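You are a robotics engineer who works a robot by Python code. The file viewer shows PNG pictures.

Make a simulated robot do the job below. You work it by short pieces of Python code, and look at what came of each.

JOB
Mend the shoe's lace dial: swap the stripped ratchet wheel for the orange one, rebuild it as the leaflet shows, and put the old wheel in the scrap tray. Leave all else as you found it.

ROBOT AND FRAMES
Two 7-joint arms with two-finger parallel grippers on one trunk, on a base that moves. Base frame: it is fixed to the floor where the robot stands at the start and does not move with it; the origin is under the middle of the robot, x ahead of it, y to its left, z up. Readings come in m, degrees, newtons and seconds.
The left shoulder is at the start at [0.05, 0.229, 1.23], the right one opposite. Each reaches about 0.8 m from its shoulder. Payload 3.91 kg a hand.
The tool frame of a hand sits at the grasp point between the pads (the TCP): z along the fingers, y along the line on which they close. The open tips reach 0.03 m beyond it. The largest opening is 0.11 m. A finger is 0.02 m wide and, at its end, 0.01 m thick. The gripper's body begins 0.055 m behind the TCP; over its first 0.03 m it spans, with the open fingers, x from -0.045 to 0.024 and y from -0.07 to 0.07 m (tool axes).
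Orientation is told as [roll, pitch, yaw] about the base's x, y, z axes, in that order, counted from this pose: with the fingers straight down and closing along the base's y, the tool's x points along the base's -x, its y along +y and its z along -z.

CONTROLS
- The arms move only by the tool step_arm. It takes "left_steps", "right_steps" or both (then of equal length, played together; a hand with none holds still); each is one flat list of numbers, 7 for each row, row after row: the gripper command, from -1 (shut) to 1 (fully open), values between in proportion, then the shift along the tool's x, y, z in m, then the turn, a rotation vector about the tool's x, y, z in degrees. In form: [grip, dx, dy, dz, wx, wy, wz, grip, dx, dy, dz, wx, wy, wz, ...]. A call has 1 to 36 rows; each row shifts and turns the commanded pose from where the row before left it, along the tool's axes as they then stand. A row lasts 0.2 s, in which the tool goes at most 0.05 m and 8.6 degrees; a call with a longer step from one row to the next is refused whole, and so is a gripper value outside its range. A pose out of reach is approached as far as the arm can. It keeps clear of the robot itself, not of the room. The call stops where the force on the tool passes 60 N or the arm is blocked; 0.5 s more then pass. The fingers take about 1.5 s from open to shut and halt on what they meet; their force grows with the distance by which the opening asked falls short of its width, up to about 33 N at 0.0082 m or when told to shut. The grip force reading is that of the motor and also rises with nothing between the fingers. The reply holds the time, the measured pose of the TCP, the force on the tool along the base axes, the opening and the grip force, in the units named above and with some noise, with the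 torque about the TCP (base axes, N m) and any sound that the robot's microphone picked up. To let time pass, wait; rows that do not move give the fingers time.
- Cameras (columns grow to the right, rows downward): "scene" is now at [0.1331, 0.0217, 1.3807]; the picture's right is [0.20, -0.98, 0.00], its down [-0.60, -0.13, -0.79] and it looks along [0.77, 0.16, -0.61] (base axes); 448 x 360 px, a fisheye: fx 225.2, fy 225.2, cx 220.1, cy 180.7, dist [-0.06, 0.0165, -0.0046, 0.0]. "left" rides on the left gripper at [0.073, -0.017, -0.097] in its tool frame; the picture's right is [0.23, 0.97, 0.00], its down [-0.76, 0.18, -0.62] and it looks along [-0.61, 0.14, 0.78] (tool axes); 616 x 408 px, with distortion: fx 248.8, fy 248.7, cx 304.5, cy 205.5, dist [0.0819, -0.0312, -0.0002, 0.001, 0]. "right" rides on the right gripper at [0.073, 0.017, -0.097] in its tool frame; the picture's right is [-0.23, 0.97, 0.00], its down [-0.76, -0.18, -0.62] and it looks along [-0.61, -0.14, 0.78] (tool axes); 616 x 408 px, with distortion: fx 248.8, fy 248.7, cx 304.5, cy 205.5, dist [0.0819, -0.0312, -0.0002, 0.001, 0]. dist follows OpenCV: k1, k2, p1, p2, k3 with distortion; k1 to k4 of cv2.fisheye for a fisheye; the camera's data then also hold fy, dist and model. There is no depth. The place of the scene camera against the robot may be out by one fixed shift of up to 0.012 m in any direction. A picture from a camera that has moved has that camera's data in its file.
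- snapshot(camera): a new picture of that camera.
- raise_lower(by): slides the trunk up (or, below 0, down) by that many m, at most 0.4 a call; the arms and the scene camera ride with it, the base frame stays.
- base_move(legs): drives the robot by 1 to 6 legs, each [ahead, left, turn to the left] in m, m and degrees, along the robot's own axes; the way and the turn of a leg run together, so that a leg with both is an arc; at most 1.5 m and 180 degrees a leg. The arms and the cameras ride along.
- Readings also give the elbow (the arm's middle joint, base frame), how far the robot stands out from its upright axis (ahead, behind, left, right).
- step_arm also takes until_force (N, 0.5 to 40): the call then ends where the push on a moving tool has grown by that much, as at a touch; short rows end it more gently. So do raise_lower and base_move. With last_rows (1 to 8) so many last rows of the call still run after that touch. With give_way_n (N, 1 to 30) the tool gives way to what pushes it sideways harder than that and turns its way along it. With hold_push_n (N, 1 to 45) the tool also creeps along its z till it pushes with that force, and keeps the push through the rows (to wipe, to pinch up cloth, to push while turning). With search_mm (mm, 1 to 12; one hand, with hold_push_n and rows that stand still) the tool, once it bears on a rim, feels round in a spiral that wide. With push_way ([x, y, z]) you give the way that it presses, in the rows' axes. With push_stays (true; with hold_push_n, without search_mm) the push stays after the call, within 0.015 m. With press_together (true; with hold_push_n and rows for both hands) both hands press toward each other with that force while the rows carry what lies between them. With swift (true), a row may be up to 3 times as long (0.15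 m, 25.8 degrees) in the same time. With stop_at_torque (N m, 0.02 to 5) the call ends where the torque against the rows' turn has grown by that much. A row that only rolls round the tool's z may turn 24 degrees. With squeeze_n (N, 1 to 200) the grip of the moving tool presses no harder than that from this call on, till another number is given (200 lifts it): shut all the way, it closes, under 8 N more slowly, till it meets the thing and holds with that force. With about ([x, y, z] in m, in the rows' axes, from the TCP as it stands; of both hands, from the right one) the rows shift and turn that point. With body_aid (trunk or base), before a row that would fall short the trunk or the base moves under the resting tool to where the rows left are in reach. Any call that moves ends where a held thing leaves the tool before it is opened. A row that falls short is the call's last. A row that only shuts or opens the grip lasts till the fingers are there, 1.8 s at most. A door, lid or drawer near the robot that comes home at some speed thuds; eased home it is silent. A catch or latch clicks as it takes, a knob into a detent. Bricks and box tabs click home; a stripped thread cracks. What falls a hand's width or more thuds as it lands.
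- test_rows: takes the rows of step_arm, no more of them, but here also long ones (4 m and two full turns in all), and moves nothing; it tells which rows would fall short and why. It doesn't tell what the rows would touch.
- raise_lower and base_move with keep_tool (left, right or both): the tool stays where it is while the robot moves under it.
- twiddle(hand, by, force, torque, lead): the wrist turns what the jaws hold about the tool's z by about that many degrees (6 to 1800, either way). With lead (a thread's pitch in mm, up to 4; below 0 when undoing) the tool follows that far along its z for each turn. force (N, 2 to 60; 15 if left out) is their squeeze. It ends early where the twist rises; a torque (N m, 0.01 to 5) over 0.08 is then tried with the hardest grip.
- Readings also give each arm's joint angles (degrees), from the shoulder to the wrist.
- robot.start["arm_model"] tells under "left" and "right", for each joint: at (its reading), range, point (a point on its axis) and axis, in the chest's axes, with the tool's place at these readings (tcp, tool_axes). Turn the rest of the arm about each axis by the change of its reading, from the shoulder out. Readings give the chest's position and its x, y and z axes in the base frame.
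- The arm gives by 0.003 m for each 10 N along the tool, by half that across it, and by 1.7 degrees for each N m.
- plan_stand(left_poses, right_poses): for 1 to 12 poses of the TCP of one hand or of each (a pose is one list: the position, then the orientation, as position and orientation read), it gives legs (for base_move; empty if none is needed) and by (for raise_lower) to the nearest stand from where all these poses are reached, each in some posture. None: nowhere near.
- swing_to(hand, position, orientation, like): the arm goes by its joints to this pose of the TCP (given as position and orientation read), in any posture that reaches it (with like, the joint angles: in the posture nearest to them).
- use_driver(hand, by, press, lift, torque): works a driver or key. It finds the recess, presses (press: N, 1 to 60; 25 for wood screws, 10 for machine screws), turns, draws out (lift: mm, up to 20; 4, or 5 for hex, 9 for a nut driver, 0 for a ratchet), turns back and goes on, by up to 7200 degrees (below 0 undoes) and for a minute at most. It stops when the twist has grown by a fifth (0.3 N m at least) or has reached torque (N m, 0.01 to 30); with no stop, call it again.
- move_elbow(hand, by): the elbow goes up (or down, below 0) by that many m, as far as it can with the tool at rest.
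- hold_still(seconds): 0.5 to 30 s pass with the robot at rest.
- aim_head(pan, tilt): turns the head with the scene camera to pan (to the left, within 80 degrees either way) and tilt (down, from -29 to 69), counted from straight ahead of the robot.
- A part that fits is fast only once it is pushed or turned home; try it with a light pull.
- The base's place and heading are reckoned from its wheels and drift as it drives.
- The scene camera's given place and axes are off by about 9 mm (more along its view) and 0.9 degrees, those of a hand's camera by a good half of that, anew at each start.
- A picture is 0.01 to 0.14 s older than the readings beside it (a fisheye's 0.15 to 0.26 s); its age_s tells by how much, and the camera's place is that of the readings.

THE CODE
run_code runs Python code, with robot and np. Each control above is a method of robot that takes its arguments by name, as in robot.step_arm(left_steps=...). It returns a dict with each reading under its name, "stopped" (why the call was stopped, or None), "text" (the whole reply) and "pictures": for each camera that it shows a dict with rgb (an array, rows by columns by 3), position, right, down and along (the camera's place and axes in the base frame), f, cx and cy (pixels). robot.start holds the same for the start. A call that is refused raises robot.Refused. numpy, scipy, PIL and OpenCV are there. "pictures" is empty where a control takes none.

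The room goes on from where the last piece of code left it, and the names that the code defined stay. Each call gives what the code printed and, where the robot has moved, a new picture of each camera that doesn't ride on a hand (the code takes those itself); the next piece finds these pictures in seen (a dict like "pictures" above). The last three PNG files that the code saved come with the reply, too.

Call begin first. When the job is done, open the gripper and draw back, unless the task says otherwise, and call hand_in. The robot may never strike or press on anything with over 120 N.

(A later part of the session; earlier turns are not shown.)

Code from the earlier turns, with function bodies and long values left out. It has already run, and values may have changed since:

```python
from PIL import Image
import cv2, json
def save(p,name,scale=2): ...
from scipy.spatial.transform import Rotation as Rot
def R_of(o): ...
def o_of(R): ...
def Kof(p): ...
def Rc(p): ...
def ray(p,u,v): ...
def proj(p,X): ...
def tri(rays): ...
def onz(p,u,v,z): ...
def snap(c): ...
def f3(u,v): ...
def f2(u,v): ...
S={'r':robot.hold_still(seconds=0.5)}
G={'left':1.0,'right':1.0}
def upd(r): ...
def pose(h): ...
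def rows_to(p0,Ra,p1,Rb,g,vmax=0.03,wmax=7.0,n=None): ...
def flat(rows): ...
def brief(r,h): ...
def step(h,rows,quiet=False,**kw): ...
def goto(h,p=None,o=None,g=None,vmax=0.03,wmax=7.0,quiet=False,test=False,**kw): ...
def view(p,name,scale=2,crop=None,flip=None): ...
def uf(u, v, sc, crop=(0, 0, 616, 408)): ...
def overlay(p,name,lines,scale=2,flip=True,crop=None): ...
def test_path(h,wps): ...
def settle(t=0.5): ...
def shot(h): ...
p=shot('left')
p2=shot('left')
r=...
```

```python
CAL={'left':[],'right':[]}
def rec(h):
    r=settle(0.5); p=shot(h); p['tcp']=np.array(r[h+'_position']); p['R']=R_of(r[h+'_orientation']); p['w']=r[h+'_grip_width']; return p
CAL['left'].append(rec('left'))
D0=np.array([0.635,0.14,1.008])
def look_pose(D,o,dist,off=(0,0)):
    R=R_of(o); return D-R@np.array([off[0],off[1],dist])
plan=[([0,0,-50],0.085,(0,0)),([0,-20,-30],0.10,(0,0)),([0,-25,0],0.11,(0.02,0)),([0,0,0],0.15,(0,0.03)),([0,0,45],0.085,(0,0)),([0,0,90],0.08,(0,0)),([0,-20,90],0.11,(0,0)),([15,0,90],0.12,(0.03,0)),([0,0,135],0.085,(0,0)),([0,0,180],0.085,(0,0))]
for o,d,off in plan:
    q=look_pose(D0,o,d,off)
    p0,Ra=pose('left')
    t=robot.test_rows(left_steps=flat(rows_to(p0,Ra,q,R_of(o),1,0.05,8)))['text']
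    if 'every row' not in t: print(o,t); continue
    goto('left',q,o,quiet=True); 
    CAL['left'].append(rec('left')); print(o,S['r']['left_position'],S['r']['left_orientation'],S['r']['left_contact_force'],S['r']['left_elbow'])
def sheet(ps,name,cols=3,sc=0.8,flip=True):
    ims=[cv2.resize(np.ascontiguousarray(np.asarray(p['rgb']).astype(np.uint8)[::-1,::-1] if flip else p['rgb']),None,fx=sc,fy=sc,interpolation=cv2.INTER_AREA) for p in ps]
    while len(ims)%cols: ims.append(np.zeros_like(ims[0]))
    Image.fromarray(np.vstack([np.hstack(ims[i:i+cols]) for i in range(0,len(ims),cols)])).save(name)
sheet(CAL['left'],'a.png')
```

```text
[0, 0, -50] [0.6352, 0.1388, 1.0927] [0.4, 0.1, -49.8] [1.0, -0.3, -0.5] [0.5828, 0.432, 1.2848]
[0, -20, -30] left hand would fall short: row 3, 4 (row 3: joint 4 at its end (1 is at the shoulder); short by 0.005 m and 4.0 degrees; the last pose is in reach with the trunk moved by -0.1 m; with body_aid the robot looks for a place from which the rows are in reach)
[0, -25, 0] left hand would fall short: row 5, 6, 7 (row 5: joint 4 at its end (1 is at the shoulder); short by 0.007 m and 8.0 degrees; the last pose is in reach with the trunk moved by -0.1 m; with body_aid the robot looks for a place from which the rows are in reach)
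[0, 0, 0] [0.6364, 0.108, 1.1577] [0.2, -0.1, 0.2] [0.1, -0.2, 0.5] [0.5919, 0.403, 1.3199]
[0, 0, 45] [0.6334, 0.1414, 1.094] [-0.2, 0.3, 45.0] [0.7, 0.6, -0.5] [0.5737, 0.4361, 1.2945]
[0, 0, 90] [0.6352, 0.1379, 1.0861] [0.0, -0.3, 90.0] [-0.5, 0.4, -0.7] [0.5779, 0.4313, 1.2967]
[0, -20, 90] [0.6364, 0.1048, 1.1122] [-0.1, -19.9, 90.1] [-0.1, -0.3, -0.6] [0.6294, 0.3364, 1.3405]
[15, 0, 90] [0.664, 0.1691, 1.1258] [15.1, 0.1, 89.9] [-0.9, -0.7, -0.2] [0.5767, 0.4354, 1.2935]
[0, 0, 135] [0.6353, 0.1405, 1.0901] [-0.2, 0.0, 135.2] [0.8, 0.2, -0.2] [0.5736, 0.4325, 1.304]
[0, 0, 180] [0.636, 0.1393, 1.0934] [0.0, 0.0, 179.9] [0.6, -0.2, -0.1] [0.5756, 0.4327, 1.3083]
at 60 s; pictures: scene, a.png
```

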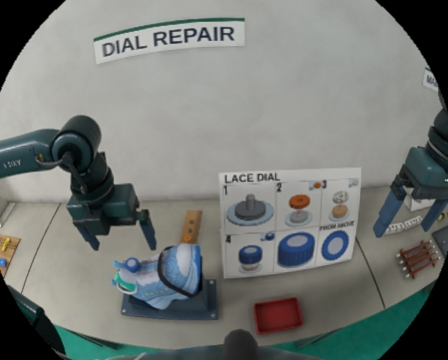

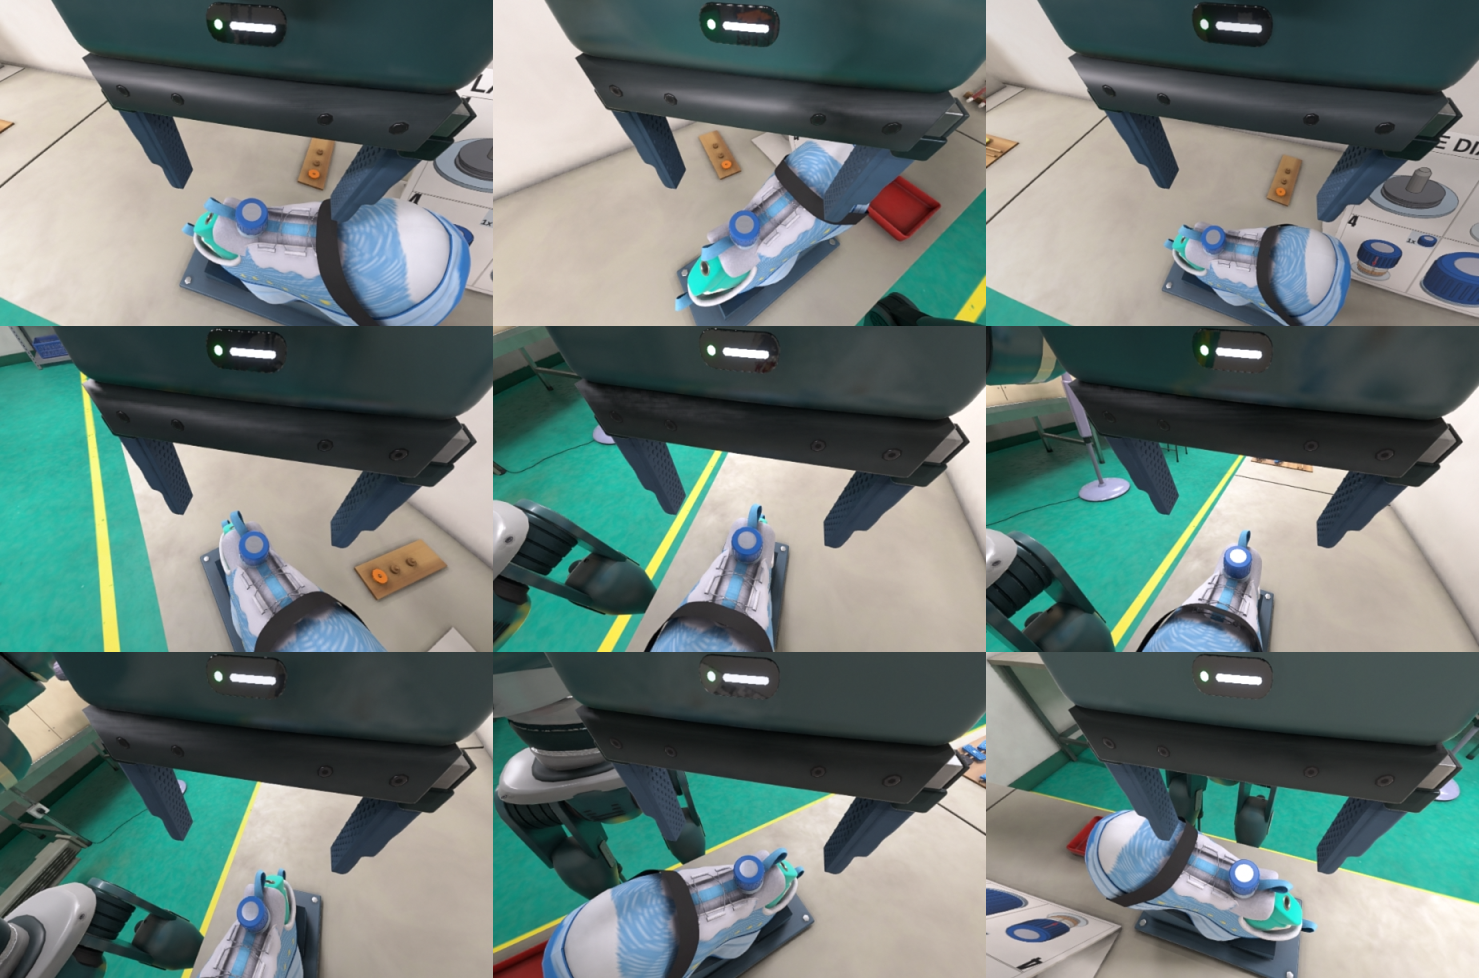

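```python
from scipy.ndimage import map_coordinates, gaussian_filter
from scipy.optimize import least_squares
def radial_edges(ch,c,rmin,rmax,n=48,sign=-1):
    pts=[]
    rs=np.arange(rmin,rmax,0.1)
    for a in np.linspace(0,2*np.pi,n,endpoint=False):
        xs=c[0]+rs*np.cos(a); ys=c[1]+rs*np.sin(a)
        v=map_coordinates(ch,[ys,xs],order=3,mode='nearest')
        g=np.gradient(v)*sign
        i=np.argmax(g); pts.append([xs[i],ys[i]])
    return np.array(pts)
def grey_disc(p,D):
    img=np.asarray(p['rgb']).astype(float)
    c=proj(p,D)[0]
    blue=((img[...,2]-img[...,0])>50).astype(np.uint8)
    n,lab,st,cen=cv2.connectedComponentsWithStats(1-blue,connectivity=4)
    best=min([i for i in range(1,n) if 60<st[i,4]<1500],key=lambda i:np.linalg.norm(cen[i]-c))
    c=cen[best]; rr=np.sqrt(st[best,4]/np.pi)
    ch=gaussian_filter(img[...,0],0.6)
    return radial_edges(ch,c,rr*0.6,rr*1.4)
for p in CAL['left']:
    p['disc']=grey_disc(p,D0); print(p['disc'].mean(0),proj(p,D0)[0])
def corr(p,d):
    q=dict(p); R=Rc(p); q['position']=np.array(p['position'])+R@d[:3]; R2=R@Rot.from_rotvec(d[3:6]).as_matrix()
    q['right'],q['down'],q['along']=R2.T; return q
def rays(p,pts):
    pts=np.array(pts,float).reshape(-1,1,2)
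    n=cv2.undistortPointsIter(pts,Kof(p),np.array(p['dist']),None,None,(3,100,1e-9))[:,0]
    d=np.c_[n,np.ones(len(n))]@Rc(p).T
    return np.array(p['position']),d/np.linalg.norm(d,axis=1)[:,None]
def circ_res(p,pts,C,nrm,rad):
    o,d=rays(p,pts); t=((C-o)@nrm)/(d@nrm); X=o+d*t[:,None]
    return (np.linalg.norm(X-C,axis=1)-rad)/t*p['f']
def fit_cal(ps,extra=None):
    def f(x):
        n=np.array([x[9],x[10],1.]);n/=np.linalg.norm(n)
        res=[circ_res(corr(p,x[:6]),p['disc'],x[6:9],n,x[11])*0.4 for p in ps]
        res.append(x[:3]/0.004*0.3); res.append(x[3:6]/0.008*0.3)
        return np.concatenate(res)
    sol=least_squares(f,np.r_[np.zeros(6),D0,0,0,0.01],loss='soft_l1',f_scale=0.3,x_scale=0.001)
    return sol
sol=fit_cal(CAL['left']); print(sol.x, np.std(sol.fun)/0.4)
x=sol.x
for p in CAL['left']:
    q=corr(p,x[:6]); o,d=rays(q,p['disc']); X=o+d*((x[8]-o[2])/d[:,2])[:,None]
    A=np.c_[2*X[:,:2],np.ones(len(X))]; b=(X[:,:2]**2).sum(1); cc=np.linalg.lstsq(A,b,rcond=None)[0]
    print((cc[:2]-x[6:8])*1000, np.sqrt(cc[2]+cc[0]**2+cc[1]**2))
```

```text
[300.7632 142.4263] [304.4264 144.132 ]
[301.038 126.939] [305.0552 129.5496]
[331.5573 111.1115] [336.5452 111.5272]
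[297.7749 134.3168] [303.0599 133.3728]
[297.8401 139.6754] [305.043  138.0641]
[300.2921 120.0017] [307.2957 118.4412]
[302.6838  83.6048] [310.7686  78.7119]
[295.7667 136.5829] [304.6871 134.7258]
[292.6459 131.0017] [302.4874 132.8019]
[ 0.0035  0.002  -0.012  -0.0083  0.0071  0.0086  0.6347  0.1425  1.0073
  0.0163 -0.0105  0.0092] 0.40714507536843453
[-0.2824 -0.1126] 0.009138305803573693
[0.5156 0.1579] 0.009158480073407829
[-0.1486  0.051 ] 0.009195340506780723
[ 0.2382 -0.4571] 0.009140036484806406
[-0.047  -0.0019] 0.009146987694444974
[0.1848 0.0057] 0.009329627396793511
[-0.0153  0.0334] 0.00916913477811994
[-0.9528  0.351 ] 0.0092356580003086
[0.2733 0.1192] 0.009293484646666102
at 60 s; pictures: none, as the robot has not moved
```

```python
def tool_cam(p):
    return p['R'].T@(np.array(p['position'])-p['tcp']), p['R'].T@Rc(p)
for p in CAL['left'][:3]: print(tool_cam(p)[0])
p=CAL['left'][0]
tips=np.array([[-0.01,0.055,0.03],[0.01,0.055,0.03],[-0.01,-0.055,0.03],[0.01,-0.055,0.03]])
W=p['tcp']+tips@p['R'].T
for q in (p,corr(p,x[:6])):
    uv=proj(q,W); print(np.c_[(616-uv[:,0]-.5)*2.5-.5,(408-uv[:,1]-.5)*2.5-.5])
view(p,'a.png',10,crop=(360,160,430,230),flip=True)
view(p,'b.png',10,crop=(150,120,220,190),flip=True)
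sift=cv2.SIFT_create(nfeatures=3000,contrastThreshold=0.015)
def feats(p,h='left'):
    g=cv2.cvtColor(np.asarray(p['rgb']).astype(np.uint8),cv2.COLOR_RGB2GRAY)
    m=np.zeros_like(g); m[:225]=255
    k,d=sift.detectAndCompute(g,m); return np.array([a.pt for a in k]),d
def match_all(ps,dl):
    F=[feats(p) for p in ps]; M=[]
    bf=cv2.BFMatcher()
    for i in range(len(ps)):
        for j in range(i+1,len(ps)):
            mm=[a for a,b in bf.knnMatch(F[i][1],F[j][1],k=2) if a.distance<0.75*b.distance]
            for a in mm:
                u,v=F[i][0][a.queryIdx],F[j][0][a.trainIdx]
                if np.linalg.norm(u-v)<3: continue
                ra,rb=ray(corr(ps[i],dl),*u),ray(corr(ps[j],dl),*v)
                X,e=tri([ra,rb]); da=(X-ra[0])@ra[1]
                if da>0.1 and max(e)/da<0.01 and X[2]<1.07 and X[2]>-0.3: M.append((i,j,u,v))
    return M
M=match_all(CAL['left'],x[:6]*0.5); print(len(M))
from collections import Counter
print(Counter((m[0],m[1]) for m in M))
```

```text
[ 0.0722 -0.0182 -0.0968]
[ 0.0708 -0.0168 -0.0968]
[ 0.0737 -0.0165 -0.0992]
[[ 570.9607  518.7376]
 [ 533.5407  585.1177]
 [1017.0037  605.3118]
 [1018.3656  688.2366]]
[[ 603.5996  531.7676]
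 [ 571.8398  593.7111]
 [1019.0827  609.3549]
 [1020.8836  685.8958]]
529
Counter({(0, 2): 78, (7, 8): 42, (4, 6): 39, (0, 1): 38, (2, 3): 38, (6, 7): 34, (0, 3): 28, (4, 5): 24, (4, 7): 23, (1, 2): 22, (1, 3): 16, (6, 8): 16, (0, 4): 12, (1, 7): 12, (2, 4): 12, (3, 4): 11, (5, 6): 10, (2, 5): 9, (1, 8): 8, (0, 8): 7, (3, 7): 7, (3, 5): 6, (4, 8): 6, (5, 7): 6, (0, 7): 4, (1, 4): 4, (5, 8): 4, (2, 8): 3, (3, 8): 3, (0, 5): 2, (2, 6): 2, (3, 6): 2, (2, 7): 1})
at 60 s; pictures: a.png, b.png
```

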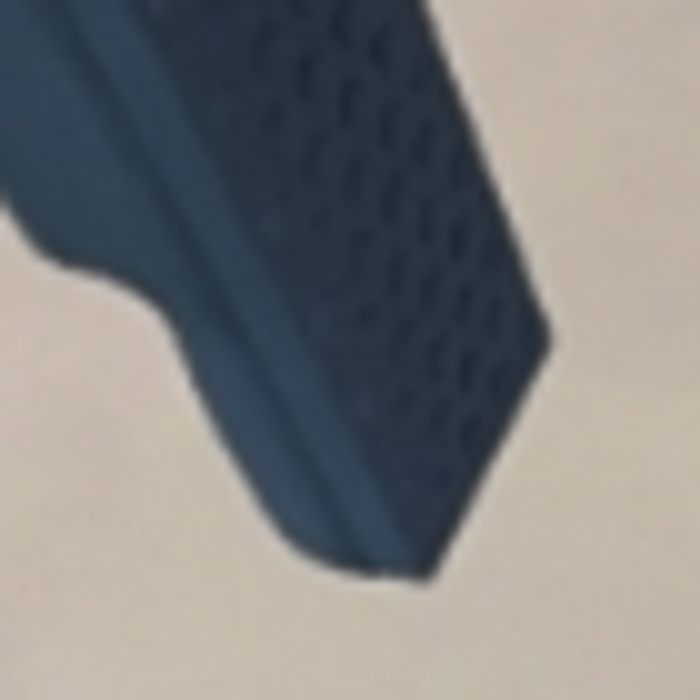

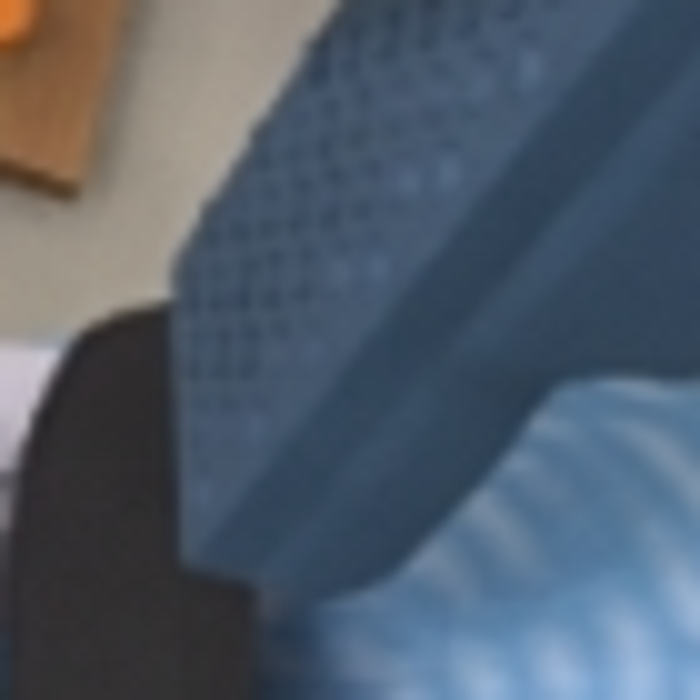

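```python
for p in CAL['left']:
    t,Rt=tool_cam(p); print(t*1000, np.degrees(Rot.from_matrix(Rt@tool_cam(CAL['left'][0])[1].T).as_rotvec()))
def und(p,pts):
    n=cv2.undistortPointsIter(np.array(pts,float).reshape(-1,1,2),Kof(p),np.array(p['dist']),None,None,(3,100,1e-9))[:,0]
    d=np.c_[n,np.ones(len(n))]; return d/np.linalg.norm(d,axis=1)[:,None]
def BA(ps,M,x0,sp=0.001,sr=0.002,tipobs=None):
    I=np.array([m[0] for m in M]);J=np.array([m[1] for m in M])
    U=und(ps[0],[m[2] for m in M]);V=und(ps[0],[m[3] for m in M])
    DD=[und(p,p['disc']) for p in ps]
    Rs=np.array([Rc(p) for p in ps]);Ts=np.array([p['position'] for p in ps]);N=len(ps)
    def cams(x):
        e=x[12:].reshape(N,6)
        R=Rot.from_rotvec(e[:,3:]).as_matrix()@Rs@Rot.from_rotvec(x[3:6]).as_matrix()
        T=Ts+Rs@x[:3]+e[:,:3]; return R,T,e
    def f(x):
        R,T,e=cams(x)
        a=np.einsum('nij,nj->ni',R[I],U);b=np.einsum('nij,nj->ni',R[J],V);t=T[J]-T[I]
        t=t/np.linalg.norm(t,axis=1)[:,None]
        na=np.cross(t,a);nb=np.cross(t,b)
        ep=(na*b).sum(1)/np.sqrt((na**2).sum(1)+(nb**2).sum(1))*249/0.4
        n=np.array([x[9],x[10],1.]);n/=np.linalg.norm(n);C=x[6:9];res=[ep]
        for k in range(N):
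            d=DD[k]@R[k].T; tt=((C-T[k])@n)/(d@n); X=T[k]+d*tt[:,None]
            res.append((np.linalg.norm(X-C,axis=1)-x[11])/tt*249/0.5)
        res+= [(e[:,:3]/sp).ravel(),(e[:,3:]/sr).ravel(),x[:3]/0.005,x[3:6]/0.008]
        return np.concatenate(res)
    sol=least_squares(f,np.r_[x0,np.zeros(6*N)],loss='soft_l1',f_scale=1.5,x_scale=0.001)
    return sol,cams(sol.x)
sol,(Rb_,Tb_,e)=BA(CAL['left'],M,x)
print(sol.x[:12]); print(np.median(np.abs(sol.fun[:len(M)])))
cov=np.linalg.inv(sol.jac.T@sol.jac); print(np.sqrt(np.diag(cov))[:12])
print(np.c_[e[:,:3]*1000,np.degrees(e[:,3:])])
for p,R,T in zip(CAL['left'],Rb_,Tb_): print(p['R'].T@(T-p['tcp'])*1000)
```

```text
[ 72.1776 -18.1843 -96.7803] [0. 0. 0.]
[ 70.8004 -16.7512 -96.7959] [ 0.1323  0.0982 -0.0129]
[ 73.6863 -16.4962 -99.1869] [0.2968 0.0156 0.0844]
[ 73.3384 -18.1559 -96.4545] [ 0.0671 -0.0245 -0.0424]
[ 72.0922 -17.6    -97.1788] [0.0762 0.0841 0.0147]
[ 73.7919 -17.193  -99.1071] [ 0.2024 -0.018   0.0076]
[ 73.0801 -18.6981 -97.4067] [-0.0024 -0.0151 -0.18  ]
[ 73.9507 -16.8448 -98.6418] [ 0.0381  0.021  -0.043 ]
[ 73.4714 -16.4283 -98.8   ] [ 0.0731 -0.0588  0.126 ]
[ 0.0047  0.0006 -0.0066 -0.0012  0.0011  0.0055  0.6349  0.1426  1.0039
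  0.0004 -0.0068  0.0091]
0.5197792909214588
[0.0006 0.0019 0.0032 0.0025 0.0033 0.0038 0.0005 0.0004 0.0027 0.0105
 0.011  0.0001]
[[ 0.3785  0.2136  1.5279 -0.0112  0.1169 -0.0003]
 [-0.6046  0.6015  0.6191 -0.0878 -0.0363 -0.0869]
 [ 0.442  -0.1065 -0.3256  0.2255 -0.0425  0.0554]
 [-0.1899  0.404   0.5974  0.0145 -0.0055  0.0504]
 [ 0.6915  0.3154  0.333  -0.0747  0.0559  0.2252]
 [ 0.0568 -0.6955  0.0368 -0.0714  0.0253  0.1468]
 [-0.1899 -0.187  -0.1897 -0.011  -0.1742 -0.1874]
 [ 0.2034 -0.6431 -1.2135  0.1893 -0.0633 -0.1378]
 [-0.8503  0.0455 -1.6491 -0.0476  0.0235 -0.0365]]
[  76.4264  -14.2417 -103.8084]
[  76.266   -13.0738 -102.9117]
[  77.8618  -12.8352 -104.3412]
[  77.8188  -14.     -102.5463]
[  76.3895  -14.548  -103.0104]
[  79.0583  -13.4941 -104.8621]
[  77.9038  -14.8443 -102.6712]
[  79.1725  -12.7924 -102.9271]
[  77.242   -12.7201 -102.6398]
at 60 s; pictures: none, as the robot has not moved
```

```python
def grip(h,w=None,g=None,n=1,quiet=True,**kw):
    if g is None: g=2*w/0.11-1
    G[h]=float(g); return step(h,[[G[h],0,0,0,0,0,0]]*n,quiet=quiet,**kw)
goto('left',[0.635,0.14,1.11],[0,0,90],quiet=True)
goto('left',[0.66,0.30,1.11],[0,0,90])
TIP=[]
for w in [0.11,0.05,0.025]:
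    grip('left',w); TIP.append(rec('left')); print(TIP[-1]['w'])
view(TIP[1],'a.png',8,crop=(230,130,380,230),flip=True)
view(TIP[2],'b.png',8,crop=(230,130,380,230),flip=True)
view(TIP[0],'c.png',5,crop=(150,110,440,230),flip=True)
```

```text
left pos [0.6608 0.302  1.1102] ori [0.2, -0.1, 90.3] F [-0.3, -0.6, 0.6] M [0.03, -0.01, -0.02] w 0.1101 gf 0.1 stopped: None t 64.8
    ["left joints allow a turn about the tool's z of: [130.0, -210.0]"]
0.1101
0.0502
0.0254
at 69 s; pictures: scene, a.png, b.png, c.png
```

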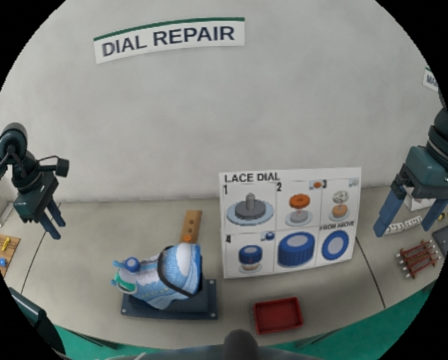

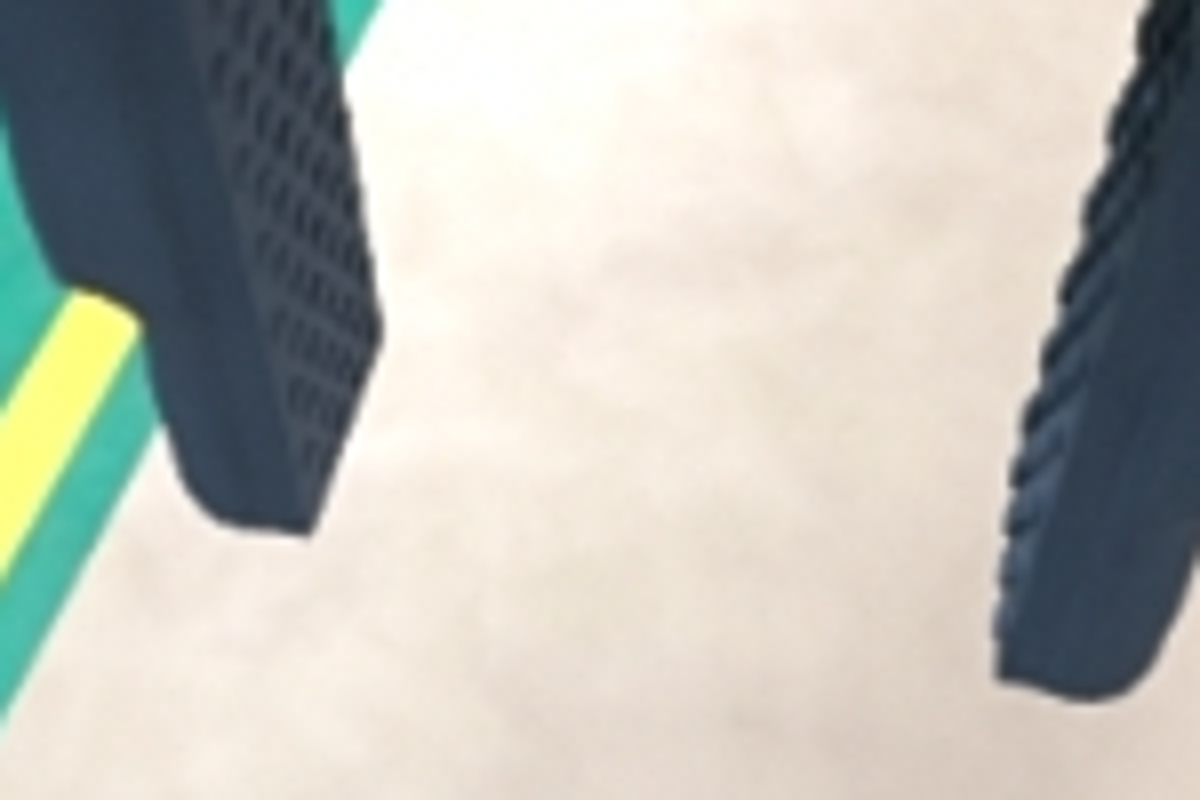

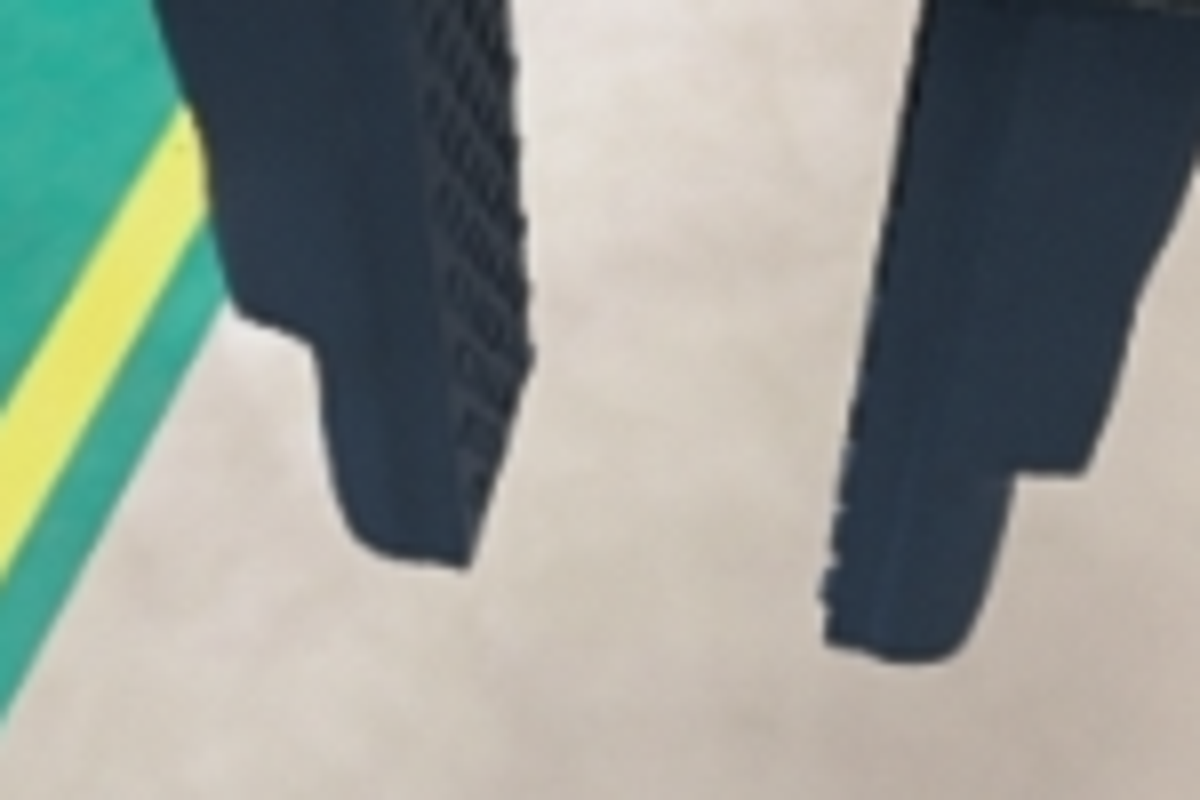

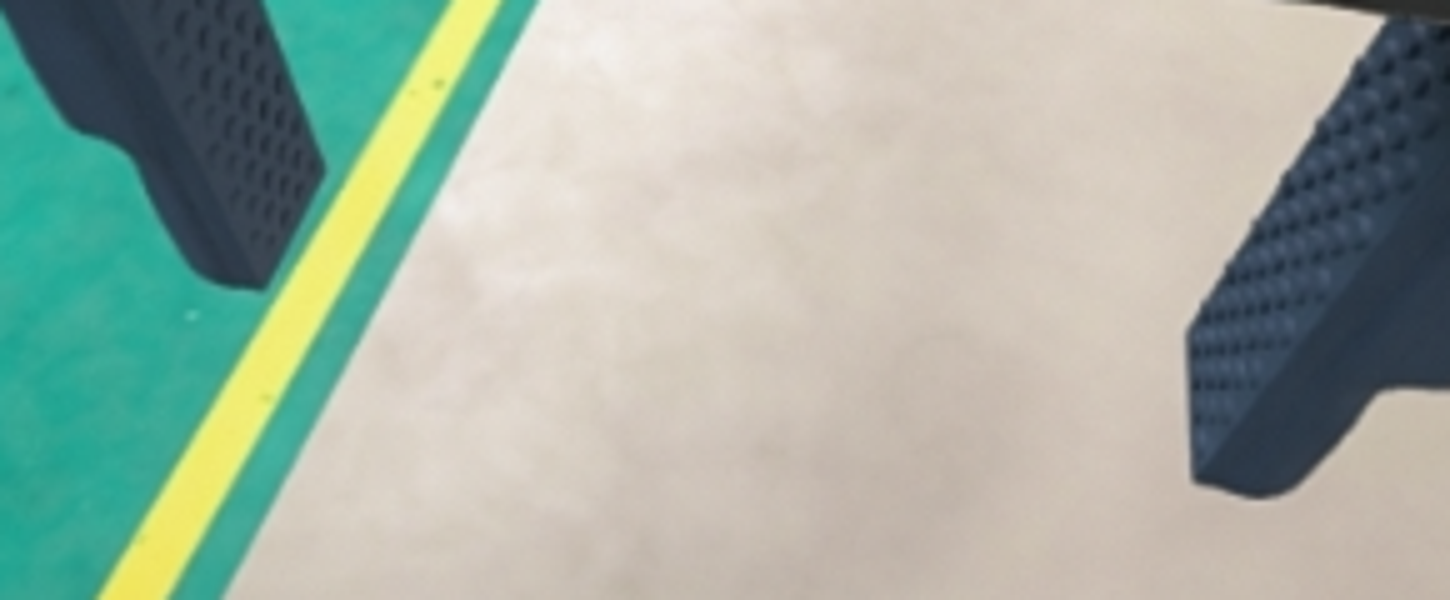

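```python
cA=(230,130,380,230); cC=(150,110,440,230)
# (sx, sy, width, pixel)
TOBS={'left':[(-1,1,0.1101,uf(326,171,5,cC)),(1,1,0.1101,uf(264,292,5,cC)),(-1,-1,0.1101,uf(1186,332,5,cC)),(1,-1,0.1101,uf(1193,481,5,cC)),
 (-1,1,0.0502,uf(385,339,8,cA)),(1,1,0.0502,uf(311,538,8,cA)),(1,-1,0.0502,uf(996,680,8,cA)),
 (-1,1,0.0254,uf(534,364,8,cA)),(1,1,0.0254,uf(469,571,8,cA)),(1,-1,0.0254,uf(824,644,8,cA))]}
def nominal(ps):
    t=np.mean([tool_cam(p)[0] for p in ps],0); R=Rot.from_matrix([tool_cam(p)[1] for p in ps]).mean().as_matrix(); return t,R
NOM={'left':nominal(CAL['left']+TIP[:1])}
def toolcam_dict(h,d,base):
    t,R=NOM[h]; q={k:base[k] for k in('f','fy','cx','cy','dist','model')}
    q['position']=t; q['right'],q['down'],q['along']=R.T; return corr(q,d)
def BA2(h,ps,M,x0,sp=0.0007,sr=0.0015):
    I=np.array([m[0] for m in M]);J=np.array([m[1] for m in M])
    U=und(ps[0],[m[2] for m in M]);V=und(ps[0],[m[3] for m in M])
    DD=[und(p,p['disc']) for p in ps];N=len(ps)
    t0,Rn=NOM[h]
    Rs=np.array([Rot.from_matrix([Rc(p),p['R']@Rn]).mean().as_matrix() for p in ps])
    Ts=np.array([(np.array(p['position'])+p['tcp']+p['R']@t0)/2 for p in ps])
    def cams(x):
        e=x[15:].reshape(N,6)
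        R=Rot.from_rotvec(e[:,3:]).as_matrix()@Rs@Rot.from_rotvec(x[3:6]).as_matrix()
        T=Ts+Rs@x[:3]+e[:,:3]; return R,T,e
    def f(x):
        R,T,e=cams(x)
        a=np.einsum('nij,nj->ni',R[I],U);b=np.einsum('nij,nj->ni',R[J],V);t=T[J]-T[I]
        t=t/np.linalg.norm(t,axis=1)[:,None]
        na=np.cross(t,a);nb=np.cross(t,b)
        ep=(na*b).sum(1)/np.sqrt((na**2).sum(1)+(nb**2).sum(1))*249/0.5
        n=np.array([x[9],x[10],1.]);n/=np.linalg.norm(n);C=x[6:9];res=[ep]
        for k in range(N):
            d=DD[k]@R[k].T; tt=((C-T[k])@n)/(d@n); X=T[k]+d*tt[:,None]
            res.append((np.linalg.norm(X-C,axis=1)-x[11])/tt*249/0.5)
        res+= [(e[:,:3]/sp).ravel(),(e[:,3:]/sr).ravel(),x[:3]/0.005,x[3:6]/0.008,[(x[13]-0.03)/0.0007,x[14]/0.001]]
        q=toolcam_dict(h,x[:6],ps[0])
        pts=[[sx*x[12],sy*(w/2+x[14]),x[13]] for sx,sy,w,_ in TOBS[h]]
        res.append(((proj(q,pts)-np.array([o[3] for o in TOBS[h]]))/0.3).ravel())
        return np.concatenate(res)
    sol=least_squares(f,np.r_[x0[:12],0.009,0.03,0,np.zeros(6*N)],loss='soft_l1',f_scale=1.5,x_scale=0.001)
    cov=np.linalg.inv(sol.jac.T@sol.jac)
    print('x',sol.x[:15]*1000);print('sd',np.sqrt(np.diag(cov))[:15]*1000); print('tip res px',sol.fun[-2*len(TOBS[h]):]*0.3)
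    e=cams(sol.x)[2]; print(np.c_[e[:,:3]*1000,np.degrees(e[:,3:])])
    return sol,cams(sol.x)
solL,camsL=BA2('left',CAL['left'],M,sol.x)
DL={'left':solL.x[:6]}
TC={'left':toolcam_dict('left',DL['left'],CAL['left'][0])}
print(TC['left']['position'])
```

```text
x [   5.6688    2.2812   -8.0569   -2.3552   -1.0208    7.9349  634.5152
  142.8594 1007.2804    1.0941   -6.8874    9.0278    9.5738   30.0689
    0.794 ]
sd [ 0.2237  0.5394  0.7251  2.1419  1.4065  1.2747  0.3063  0.3218  0.9599
 10.3971 10.8274  0.0473  0.0781  0.6705  0.1311]
tip res px [ 0.0704  0.0194 -0.103   0.0389 -0.0884 -0.1167  0.0071 -0.196   0.0521
  0.2688 -0.1476 -0.1809  0.2736  0.1382  0.4126  0.0013 -0.034   0.0136
  0.0361  0.0775]
[[ 0.2433 -0.5129  1.1134 -0.0224  0.0867 -0.0074]
 [-0.6978 -0.2211  0.1797 -0.0597 -0.007  -0.0833]
 [-0.4342  0.118   0.1395  0.0976 -0.0154  0.013 ]
 [-0.013  -0.1664  0.1324 -0.0095 -0.0128  0.0432]
 [ 1.0011  0.6919  0.1831 -0.0379  0.0442  0.1628]
 [ 0.064   0.0293  0.2822 -0.0105 -0.0396  0.0504]
 [ 0.2201 -0.126  -0.4601 -0.0019 -0.0806 -0.0595]
 [ 0.5605 -0.1711 -0.6204  0.1012 -0.0482 -0.0696]
 [-1.0429  0.447  -0.9587 -0.0128  0.029  -0.0664]]
[ 0.0774 -0.0126 -0.1056]
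at 69 s; pictures: none, as the robot has not moved
```

```python
def tool_est(h,p):
    t0,Rn=NOM[h]
    R=Rot.from_matrix([Rc(p)@Rn.T,p['R']]).mean().as_matrix()
    T=(np.array(p['position'])-R@t0+p['tcp'])/2
    return T,R
def cam(h,p):
    T,R=tool_est(h,p); q=dict(p); c=TC[h]
    q['position']=T+R@c['position']; q['right'],q['down'],q['along']=(R@Rc(c)).T; return q
def tcam(h,p):
    q=dict(TC[h]); q['rgb']=p['rgb']; return q
def circle(C,r,n=60,R=np.eye(3)):
    a=np.linspace(0,2*np.pi,n); return np.array(C)+np.c_[r*np.cos(a),r*np.sin(a),0*a]@R.T
def cropat(p,X,hw=45,hh=40):
    u,v=proj(p,X)[0]; u=int(np.clip(round(u),hw,616-hw)); v=int(np.clip(round(v),hh,408-hh)); return (u-hw,v-hh,u+hw,v+hh)
D=solL.x[6:9].copy()
def bacam(k):
    q=dict(CAL['left'][k]); q['position']=camsL[1][k]; q['right'],q['down'],q['along']=camsL[0][k].T; return q
crs={}
for k,name in [(0,'a.png'),(4,'b.png'),(8,'c.png')]:
    q=bacam(k); cr=cropat(q,D-[0,0,0.01],60,45); crs[k]=cr
    overlay(q,name,[(circle(D,0.009),(255,0,0)),(circle(D-[0,0,0.002],0.016),(255,255,0)),(circle(D-[0,0,0.022],0.016),(0,255,0))],scale=10,crop=cr)
print(crs)
```

```text
{0: (241, 92, 361, 182), 4: (238, 90, 358, 180), 8: (233, 81, 353, 171)}
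at 69 s; pictures: a.png, b.png, c.png
```

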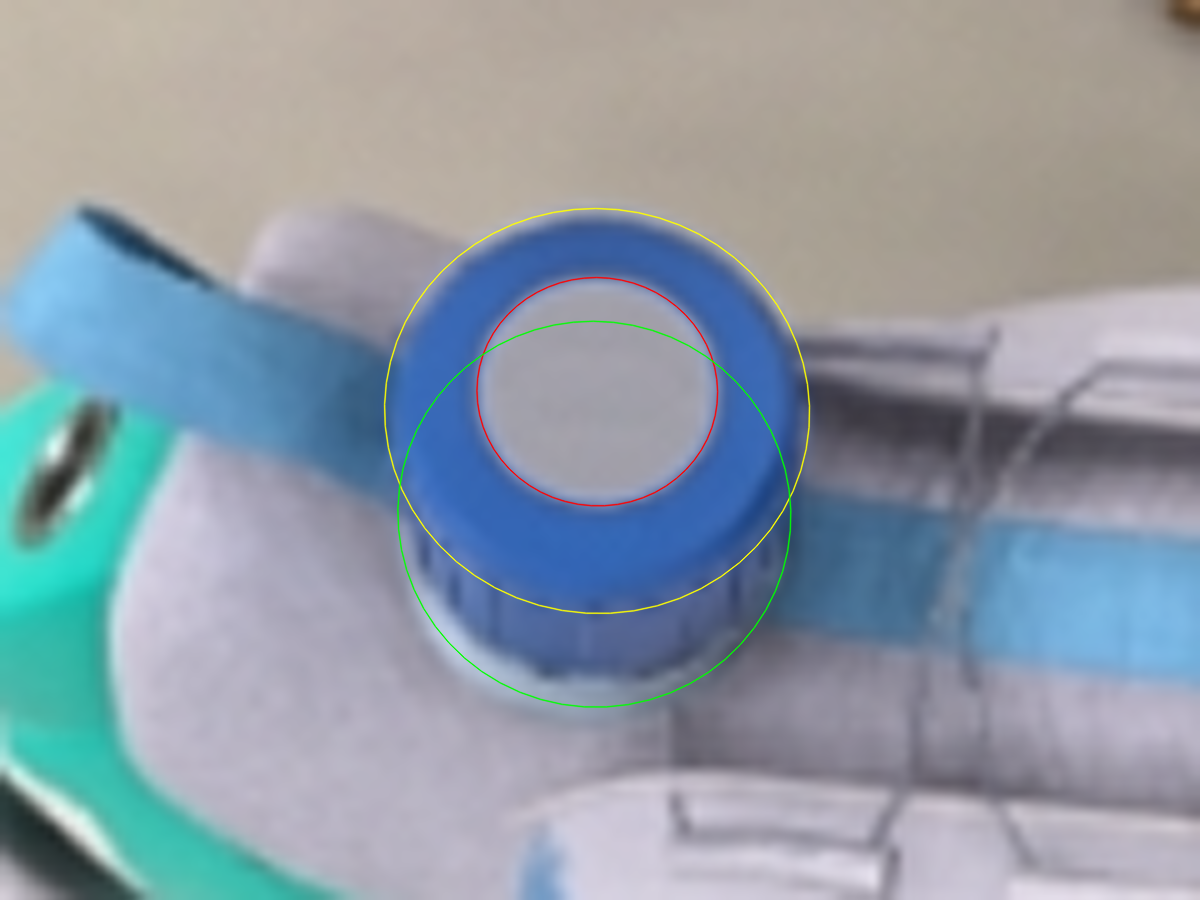

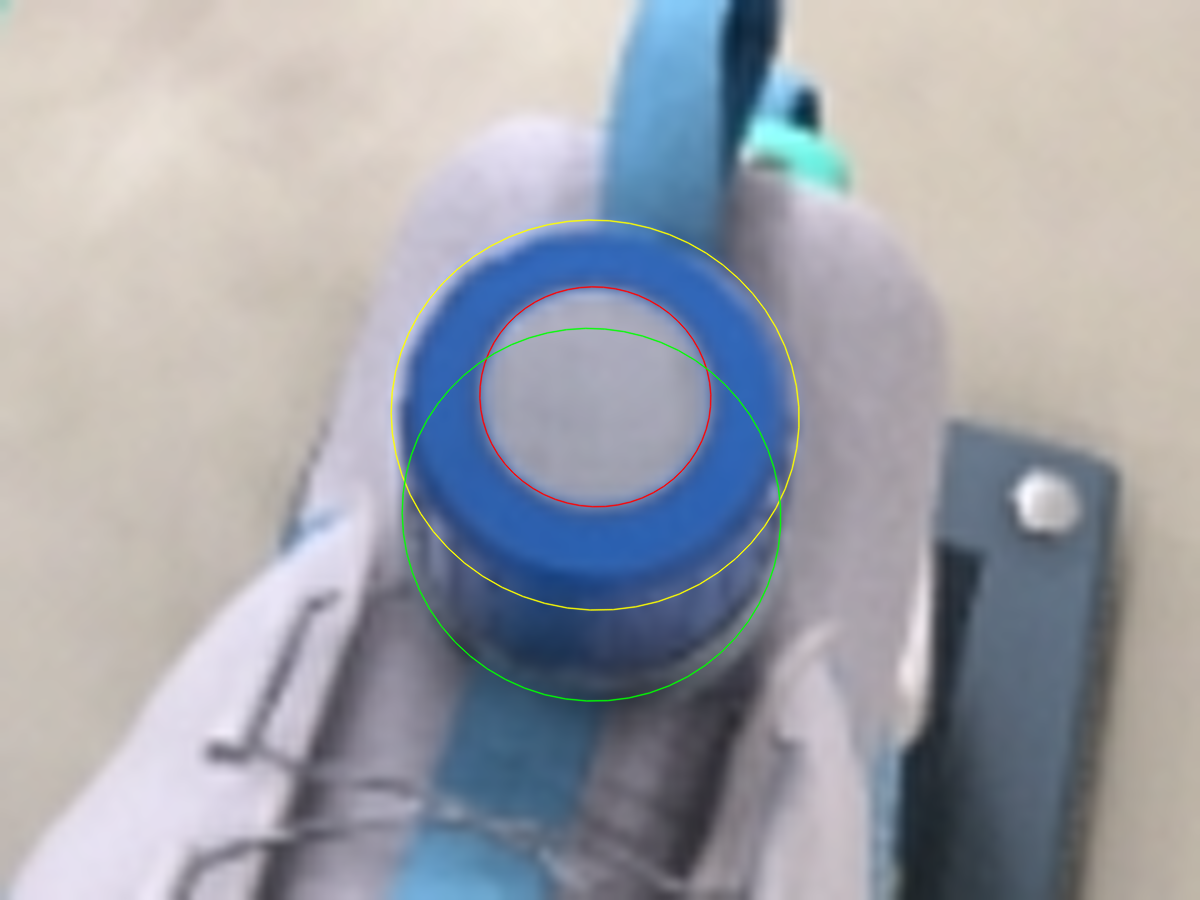

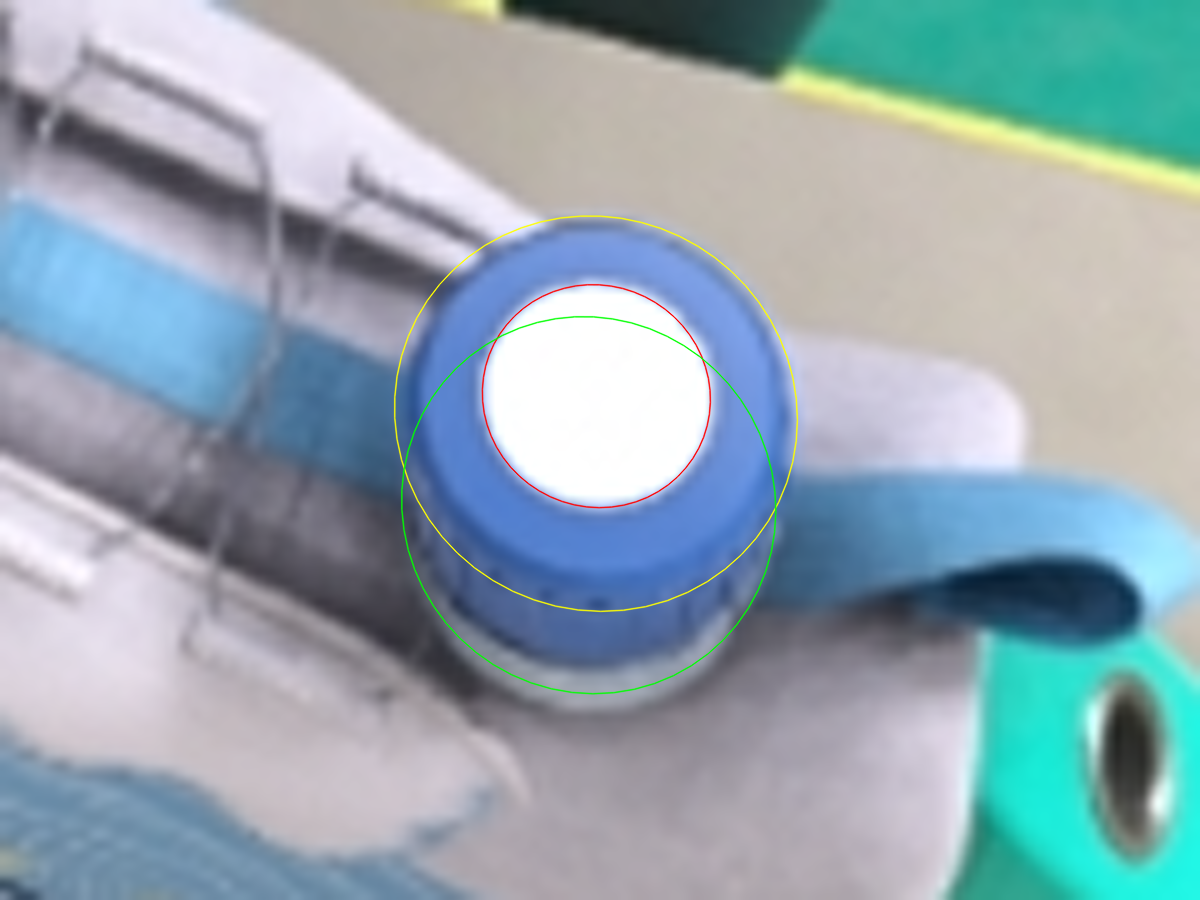

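```python
EST={}
def resync(h):
    r=S['r']; EST[h]=dict(p=np.array(r[h+'_position']),R=R_of(r[h+'_orientation']),vp=0.0008**2,vr=0.2**2)
for h in('left','right'): resync(h)
def pose(h): return EST[h]['p'].copy(),EST[h]['R'].copy()
def step(h,rows,quiet=False,**kw):
    r=upd(robot.step_arm(**{h+'_steps':flat(rows)},**kw))
    e=EST[h]; p,R=e['p'].copy(),e['R'].copy(); dist=0;ang=0
    for row in rows:
        p=p+R@np.array(row[1:4]); R=R@Rot.from_rotvec(np.radians(row[4:7])).as_matrix(); dist+=np.linalg.norm(row[1:4]); ang+=np.linalg.norm(row[4:7])
    pm,Rm=np.array(r[h+'_position']),R_of(r[h+'_orientation'])
    if r['stopped'] or np.linalg.norm(pm-p)>0.004 or any(k in kw for k in('hold_push_n','give_way_n')) or 'short' in r['text']: resync(h)
    elif dist>0 or ang>0:
        vp=e['vp']+(0.0002**2+(0.003*dist)**2); k=vp/(vp+0.0008**2); e['p']=p+k*(pm-p); e['vp']=(1-k)*vp
        vr=e['vr']+0.03**2+(0.002*ang)**2; k=vr/(vr+0.2**2); e['R']=Rot.from_rotvec(k*Rot.from_matrix(Rm@R.T).as_rotvec()).as_matrix()@R; e['vr']=(1-k)*vr
    if not quiet: brief(r,h)
    return r
def brief(r,h):
    print(h,'pos',np.array(r[h+'_position']),'est',EST[h]['p'],'ori',r[h+'_orientation'],'F',r[h+'_contact_force'],'M',r[h+'_moment'],'w',r[h+'_grip_width'],'gf',r[h+'_gripper_force'],'stopped:',r['stopped'],'t',r['clock'])
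    extra=[ln for ln in r['text'].split('\n') if not ln.startswith(('clock','left_','right_','trunk travel','robot x','stands out','chest ','head pan','left joints allow','right joints allow'))]
    if extra: print('   ',extra)
# side view poses for the right hand
def side_pose(tgt,az,el,dist,alpha=22):
    # camera looks at tgt from azimuth az (direction of view, deg), downward by el; target seen alpha deg off tool z
    v=np.array([np.cos(np.radians(az))*np.cos(np.radians(el)),np.sin(np.radians(az))*np.cos(np.radians(el)),-np.sin(np.radians(el))])
    o=[0,-(90-el-alpha),az]; R=R_of(o)
    return np.array(tgt)-v*dist-R@np.array([0.073,0.017,-0.097]),o
for az,el,al in [(50,10,10),(50,5,5),(40,10,5),(60,15,5)]:
    q,o=side_pose(D-[0,0,0.01],az,el,0.2,al); R=R_of(o)
    print(az,el,q,o,'cam',q+R@[0.073,0.017,-0.097],'tip',q+R@[0,0,0.03],'wrist',q+R@[0,0,-0.19])
    test_path('right',[([0.52,-0.15,1.15],[0,-20,20]),(q,o)])
```

```text
50 10 [0.5956 0.07   1.0674] [0, -70, 50] cam [ 0.5079 -0.008   1.032 ] tip [0.6137 0.0916 1.0572] wrist [ 0.4808 -0.0668  1.1324]
5 right hand would fall short: row 2, 3, 4, 5 (row 2: joint 4 at its end (1 is at the shoulder); short by 0.029 m and 6.0 degrees; another posture of the arm reaches the last pose; with body_aid the robot looks for a place from which the rows are in reach)
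50 5 [0.589  0.0622 1.0698] [0, -80, 50] cam [ 0.5064 -0.0098  1.0147] tip [0.608  0.0848 1.0645] wrist [ 0.4687 -0.0811  1.1028]
5 right hand would fall short: row 2, 3, 4, 5 (row 2: joint 4 at its end (1 is at the shoulder); short by 0.029 m and 6.0 degrees; another posture of the arm reaches the last pose; with body_aid the robot looks for a place from which the rows are in reach)
40 10 [0.5808 0.0756 1.0774] [0, -75, 40] cam [0.4836 0.0163 1.032 ] tip [0.603  0.0942 1.0697] wrist [ 0.4402 -0.0424  1.1266]
5 right hand would fall short: row 2, 3, 4, 5 (row 2: joint 4 at its end (1 is at the shoulder); short by 0.029 m and 6.0 degrees; another posture of the arm reaches the last pose; with body_aid the robot looks for a place from which the rows are in reach)
60 15 [0.6107 0.0676 1.0845] [0, -70, 60] cam [ 0.5379 -0.0244  1.049 ] tip [0.6248 0.092  1.0742] wrist [ 0.5214 -0.087   1.1494]
5 right hand would fall short: row 2, 3, 4, 5 (row 2: joint 4 at its end (1 is at the shoulder); short by 0.029 m and 6.0 degrees; another posture of the arm reaches the last pose; with body_aid the robot looks for a place from which the rows are in reach)
at 69 s; pictures: scene
```

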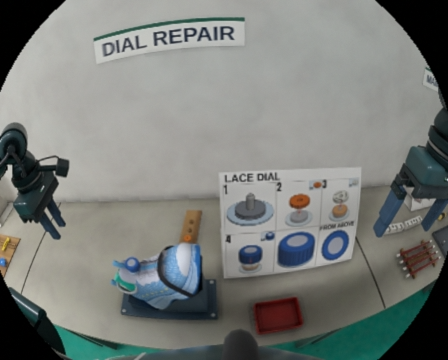

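```python
grip('left',0.06)
test_path('left',[([0.80,0.25,1.11],[0,0,0]),([0.843,0.06,1.05],[0,0,0]),([0.843,0.042,0.95],[0,0,0]),([0.843,0.042,0.85],[0,0,0])])
goto('left',[0.80,0.25,1.11],[0,0,0]); print(S['r']['left_elbow'])
goto('left',[0.843,0.08,1.03],[0,0,0]); print(S['r']['left_elbow'])
B1=rec('left'); view(B1,'a.png',2.5,flip=True)
```

```text
10 every row is in reach
left pos [0.7984 0.2472 1.1113] est [0.7991 0.2484 1.1108] ori [0.1, 0.1, -0.4] F [0.3, -0.4, -0.1] M [0.01, -0.02, -0.01] w 0.0603 gf 0.0 stopped: None t 72.5
[0.5686, 0.4426, 1.2822]
left pos [0.8425 0.0788 1.0303] est [0.8427 0.0794 1.0302] ori [-0.5, 0.0, 0.3] F [0.2, 1.1, 0.3] M [0.02, 0.0, 0.01] w 0.0603 gf 0.1 stopped: None t 74.3
[0.6564, 0.3172, 1.2637]
at 75 s; pictures: scene, a.png
```

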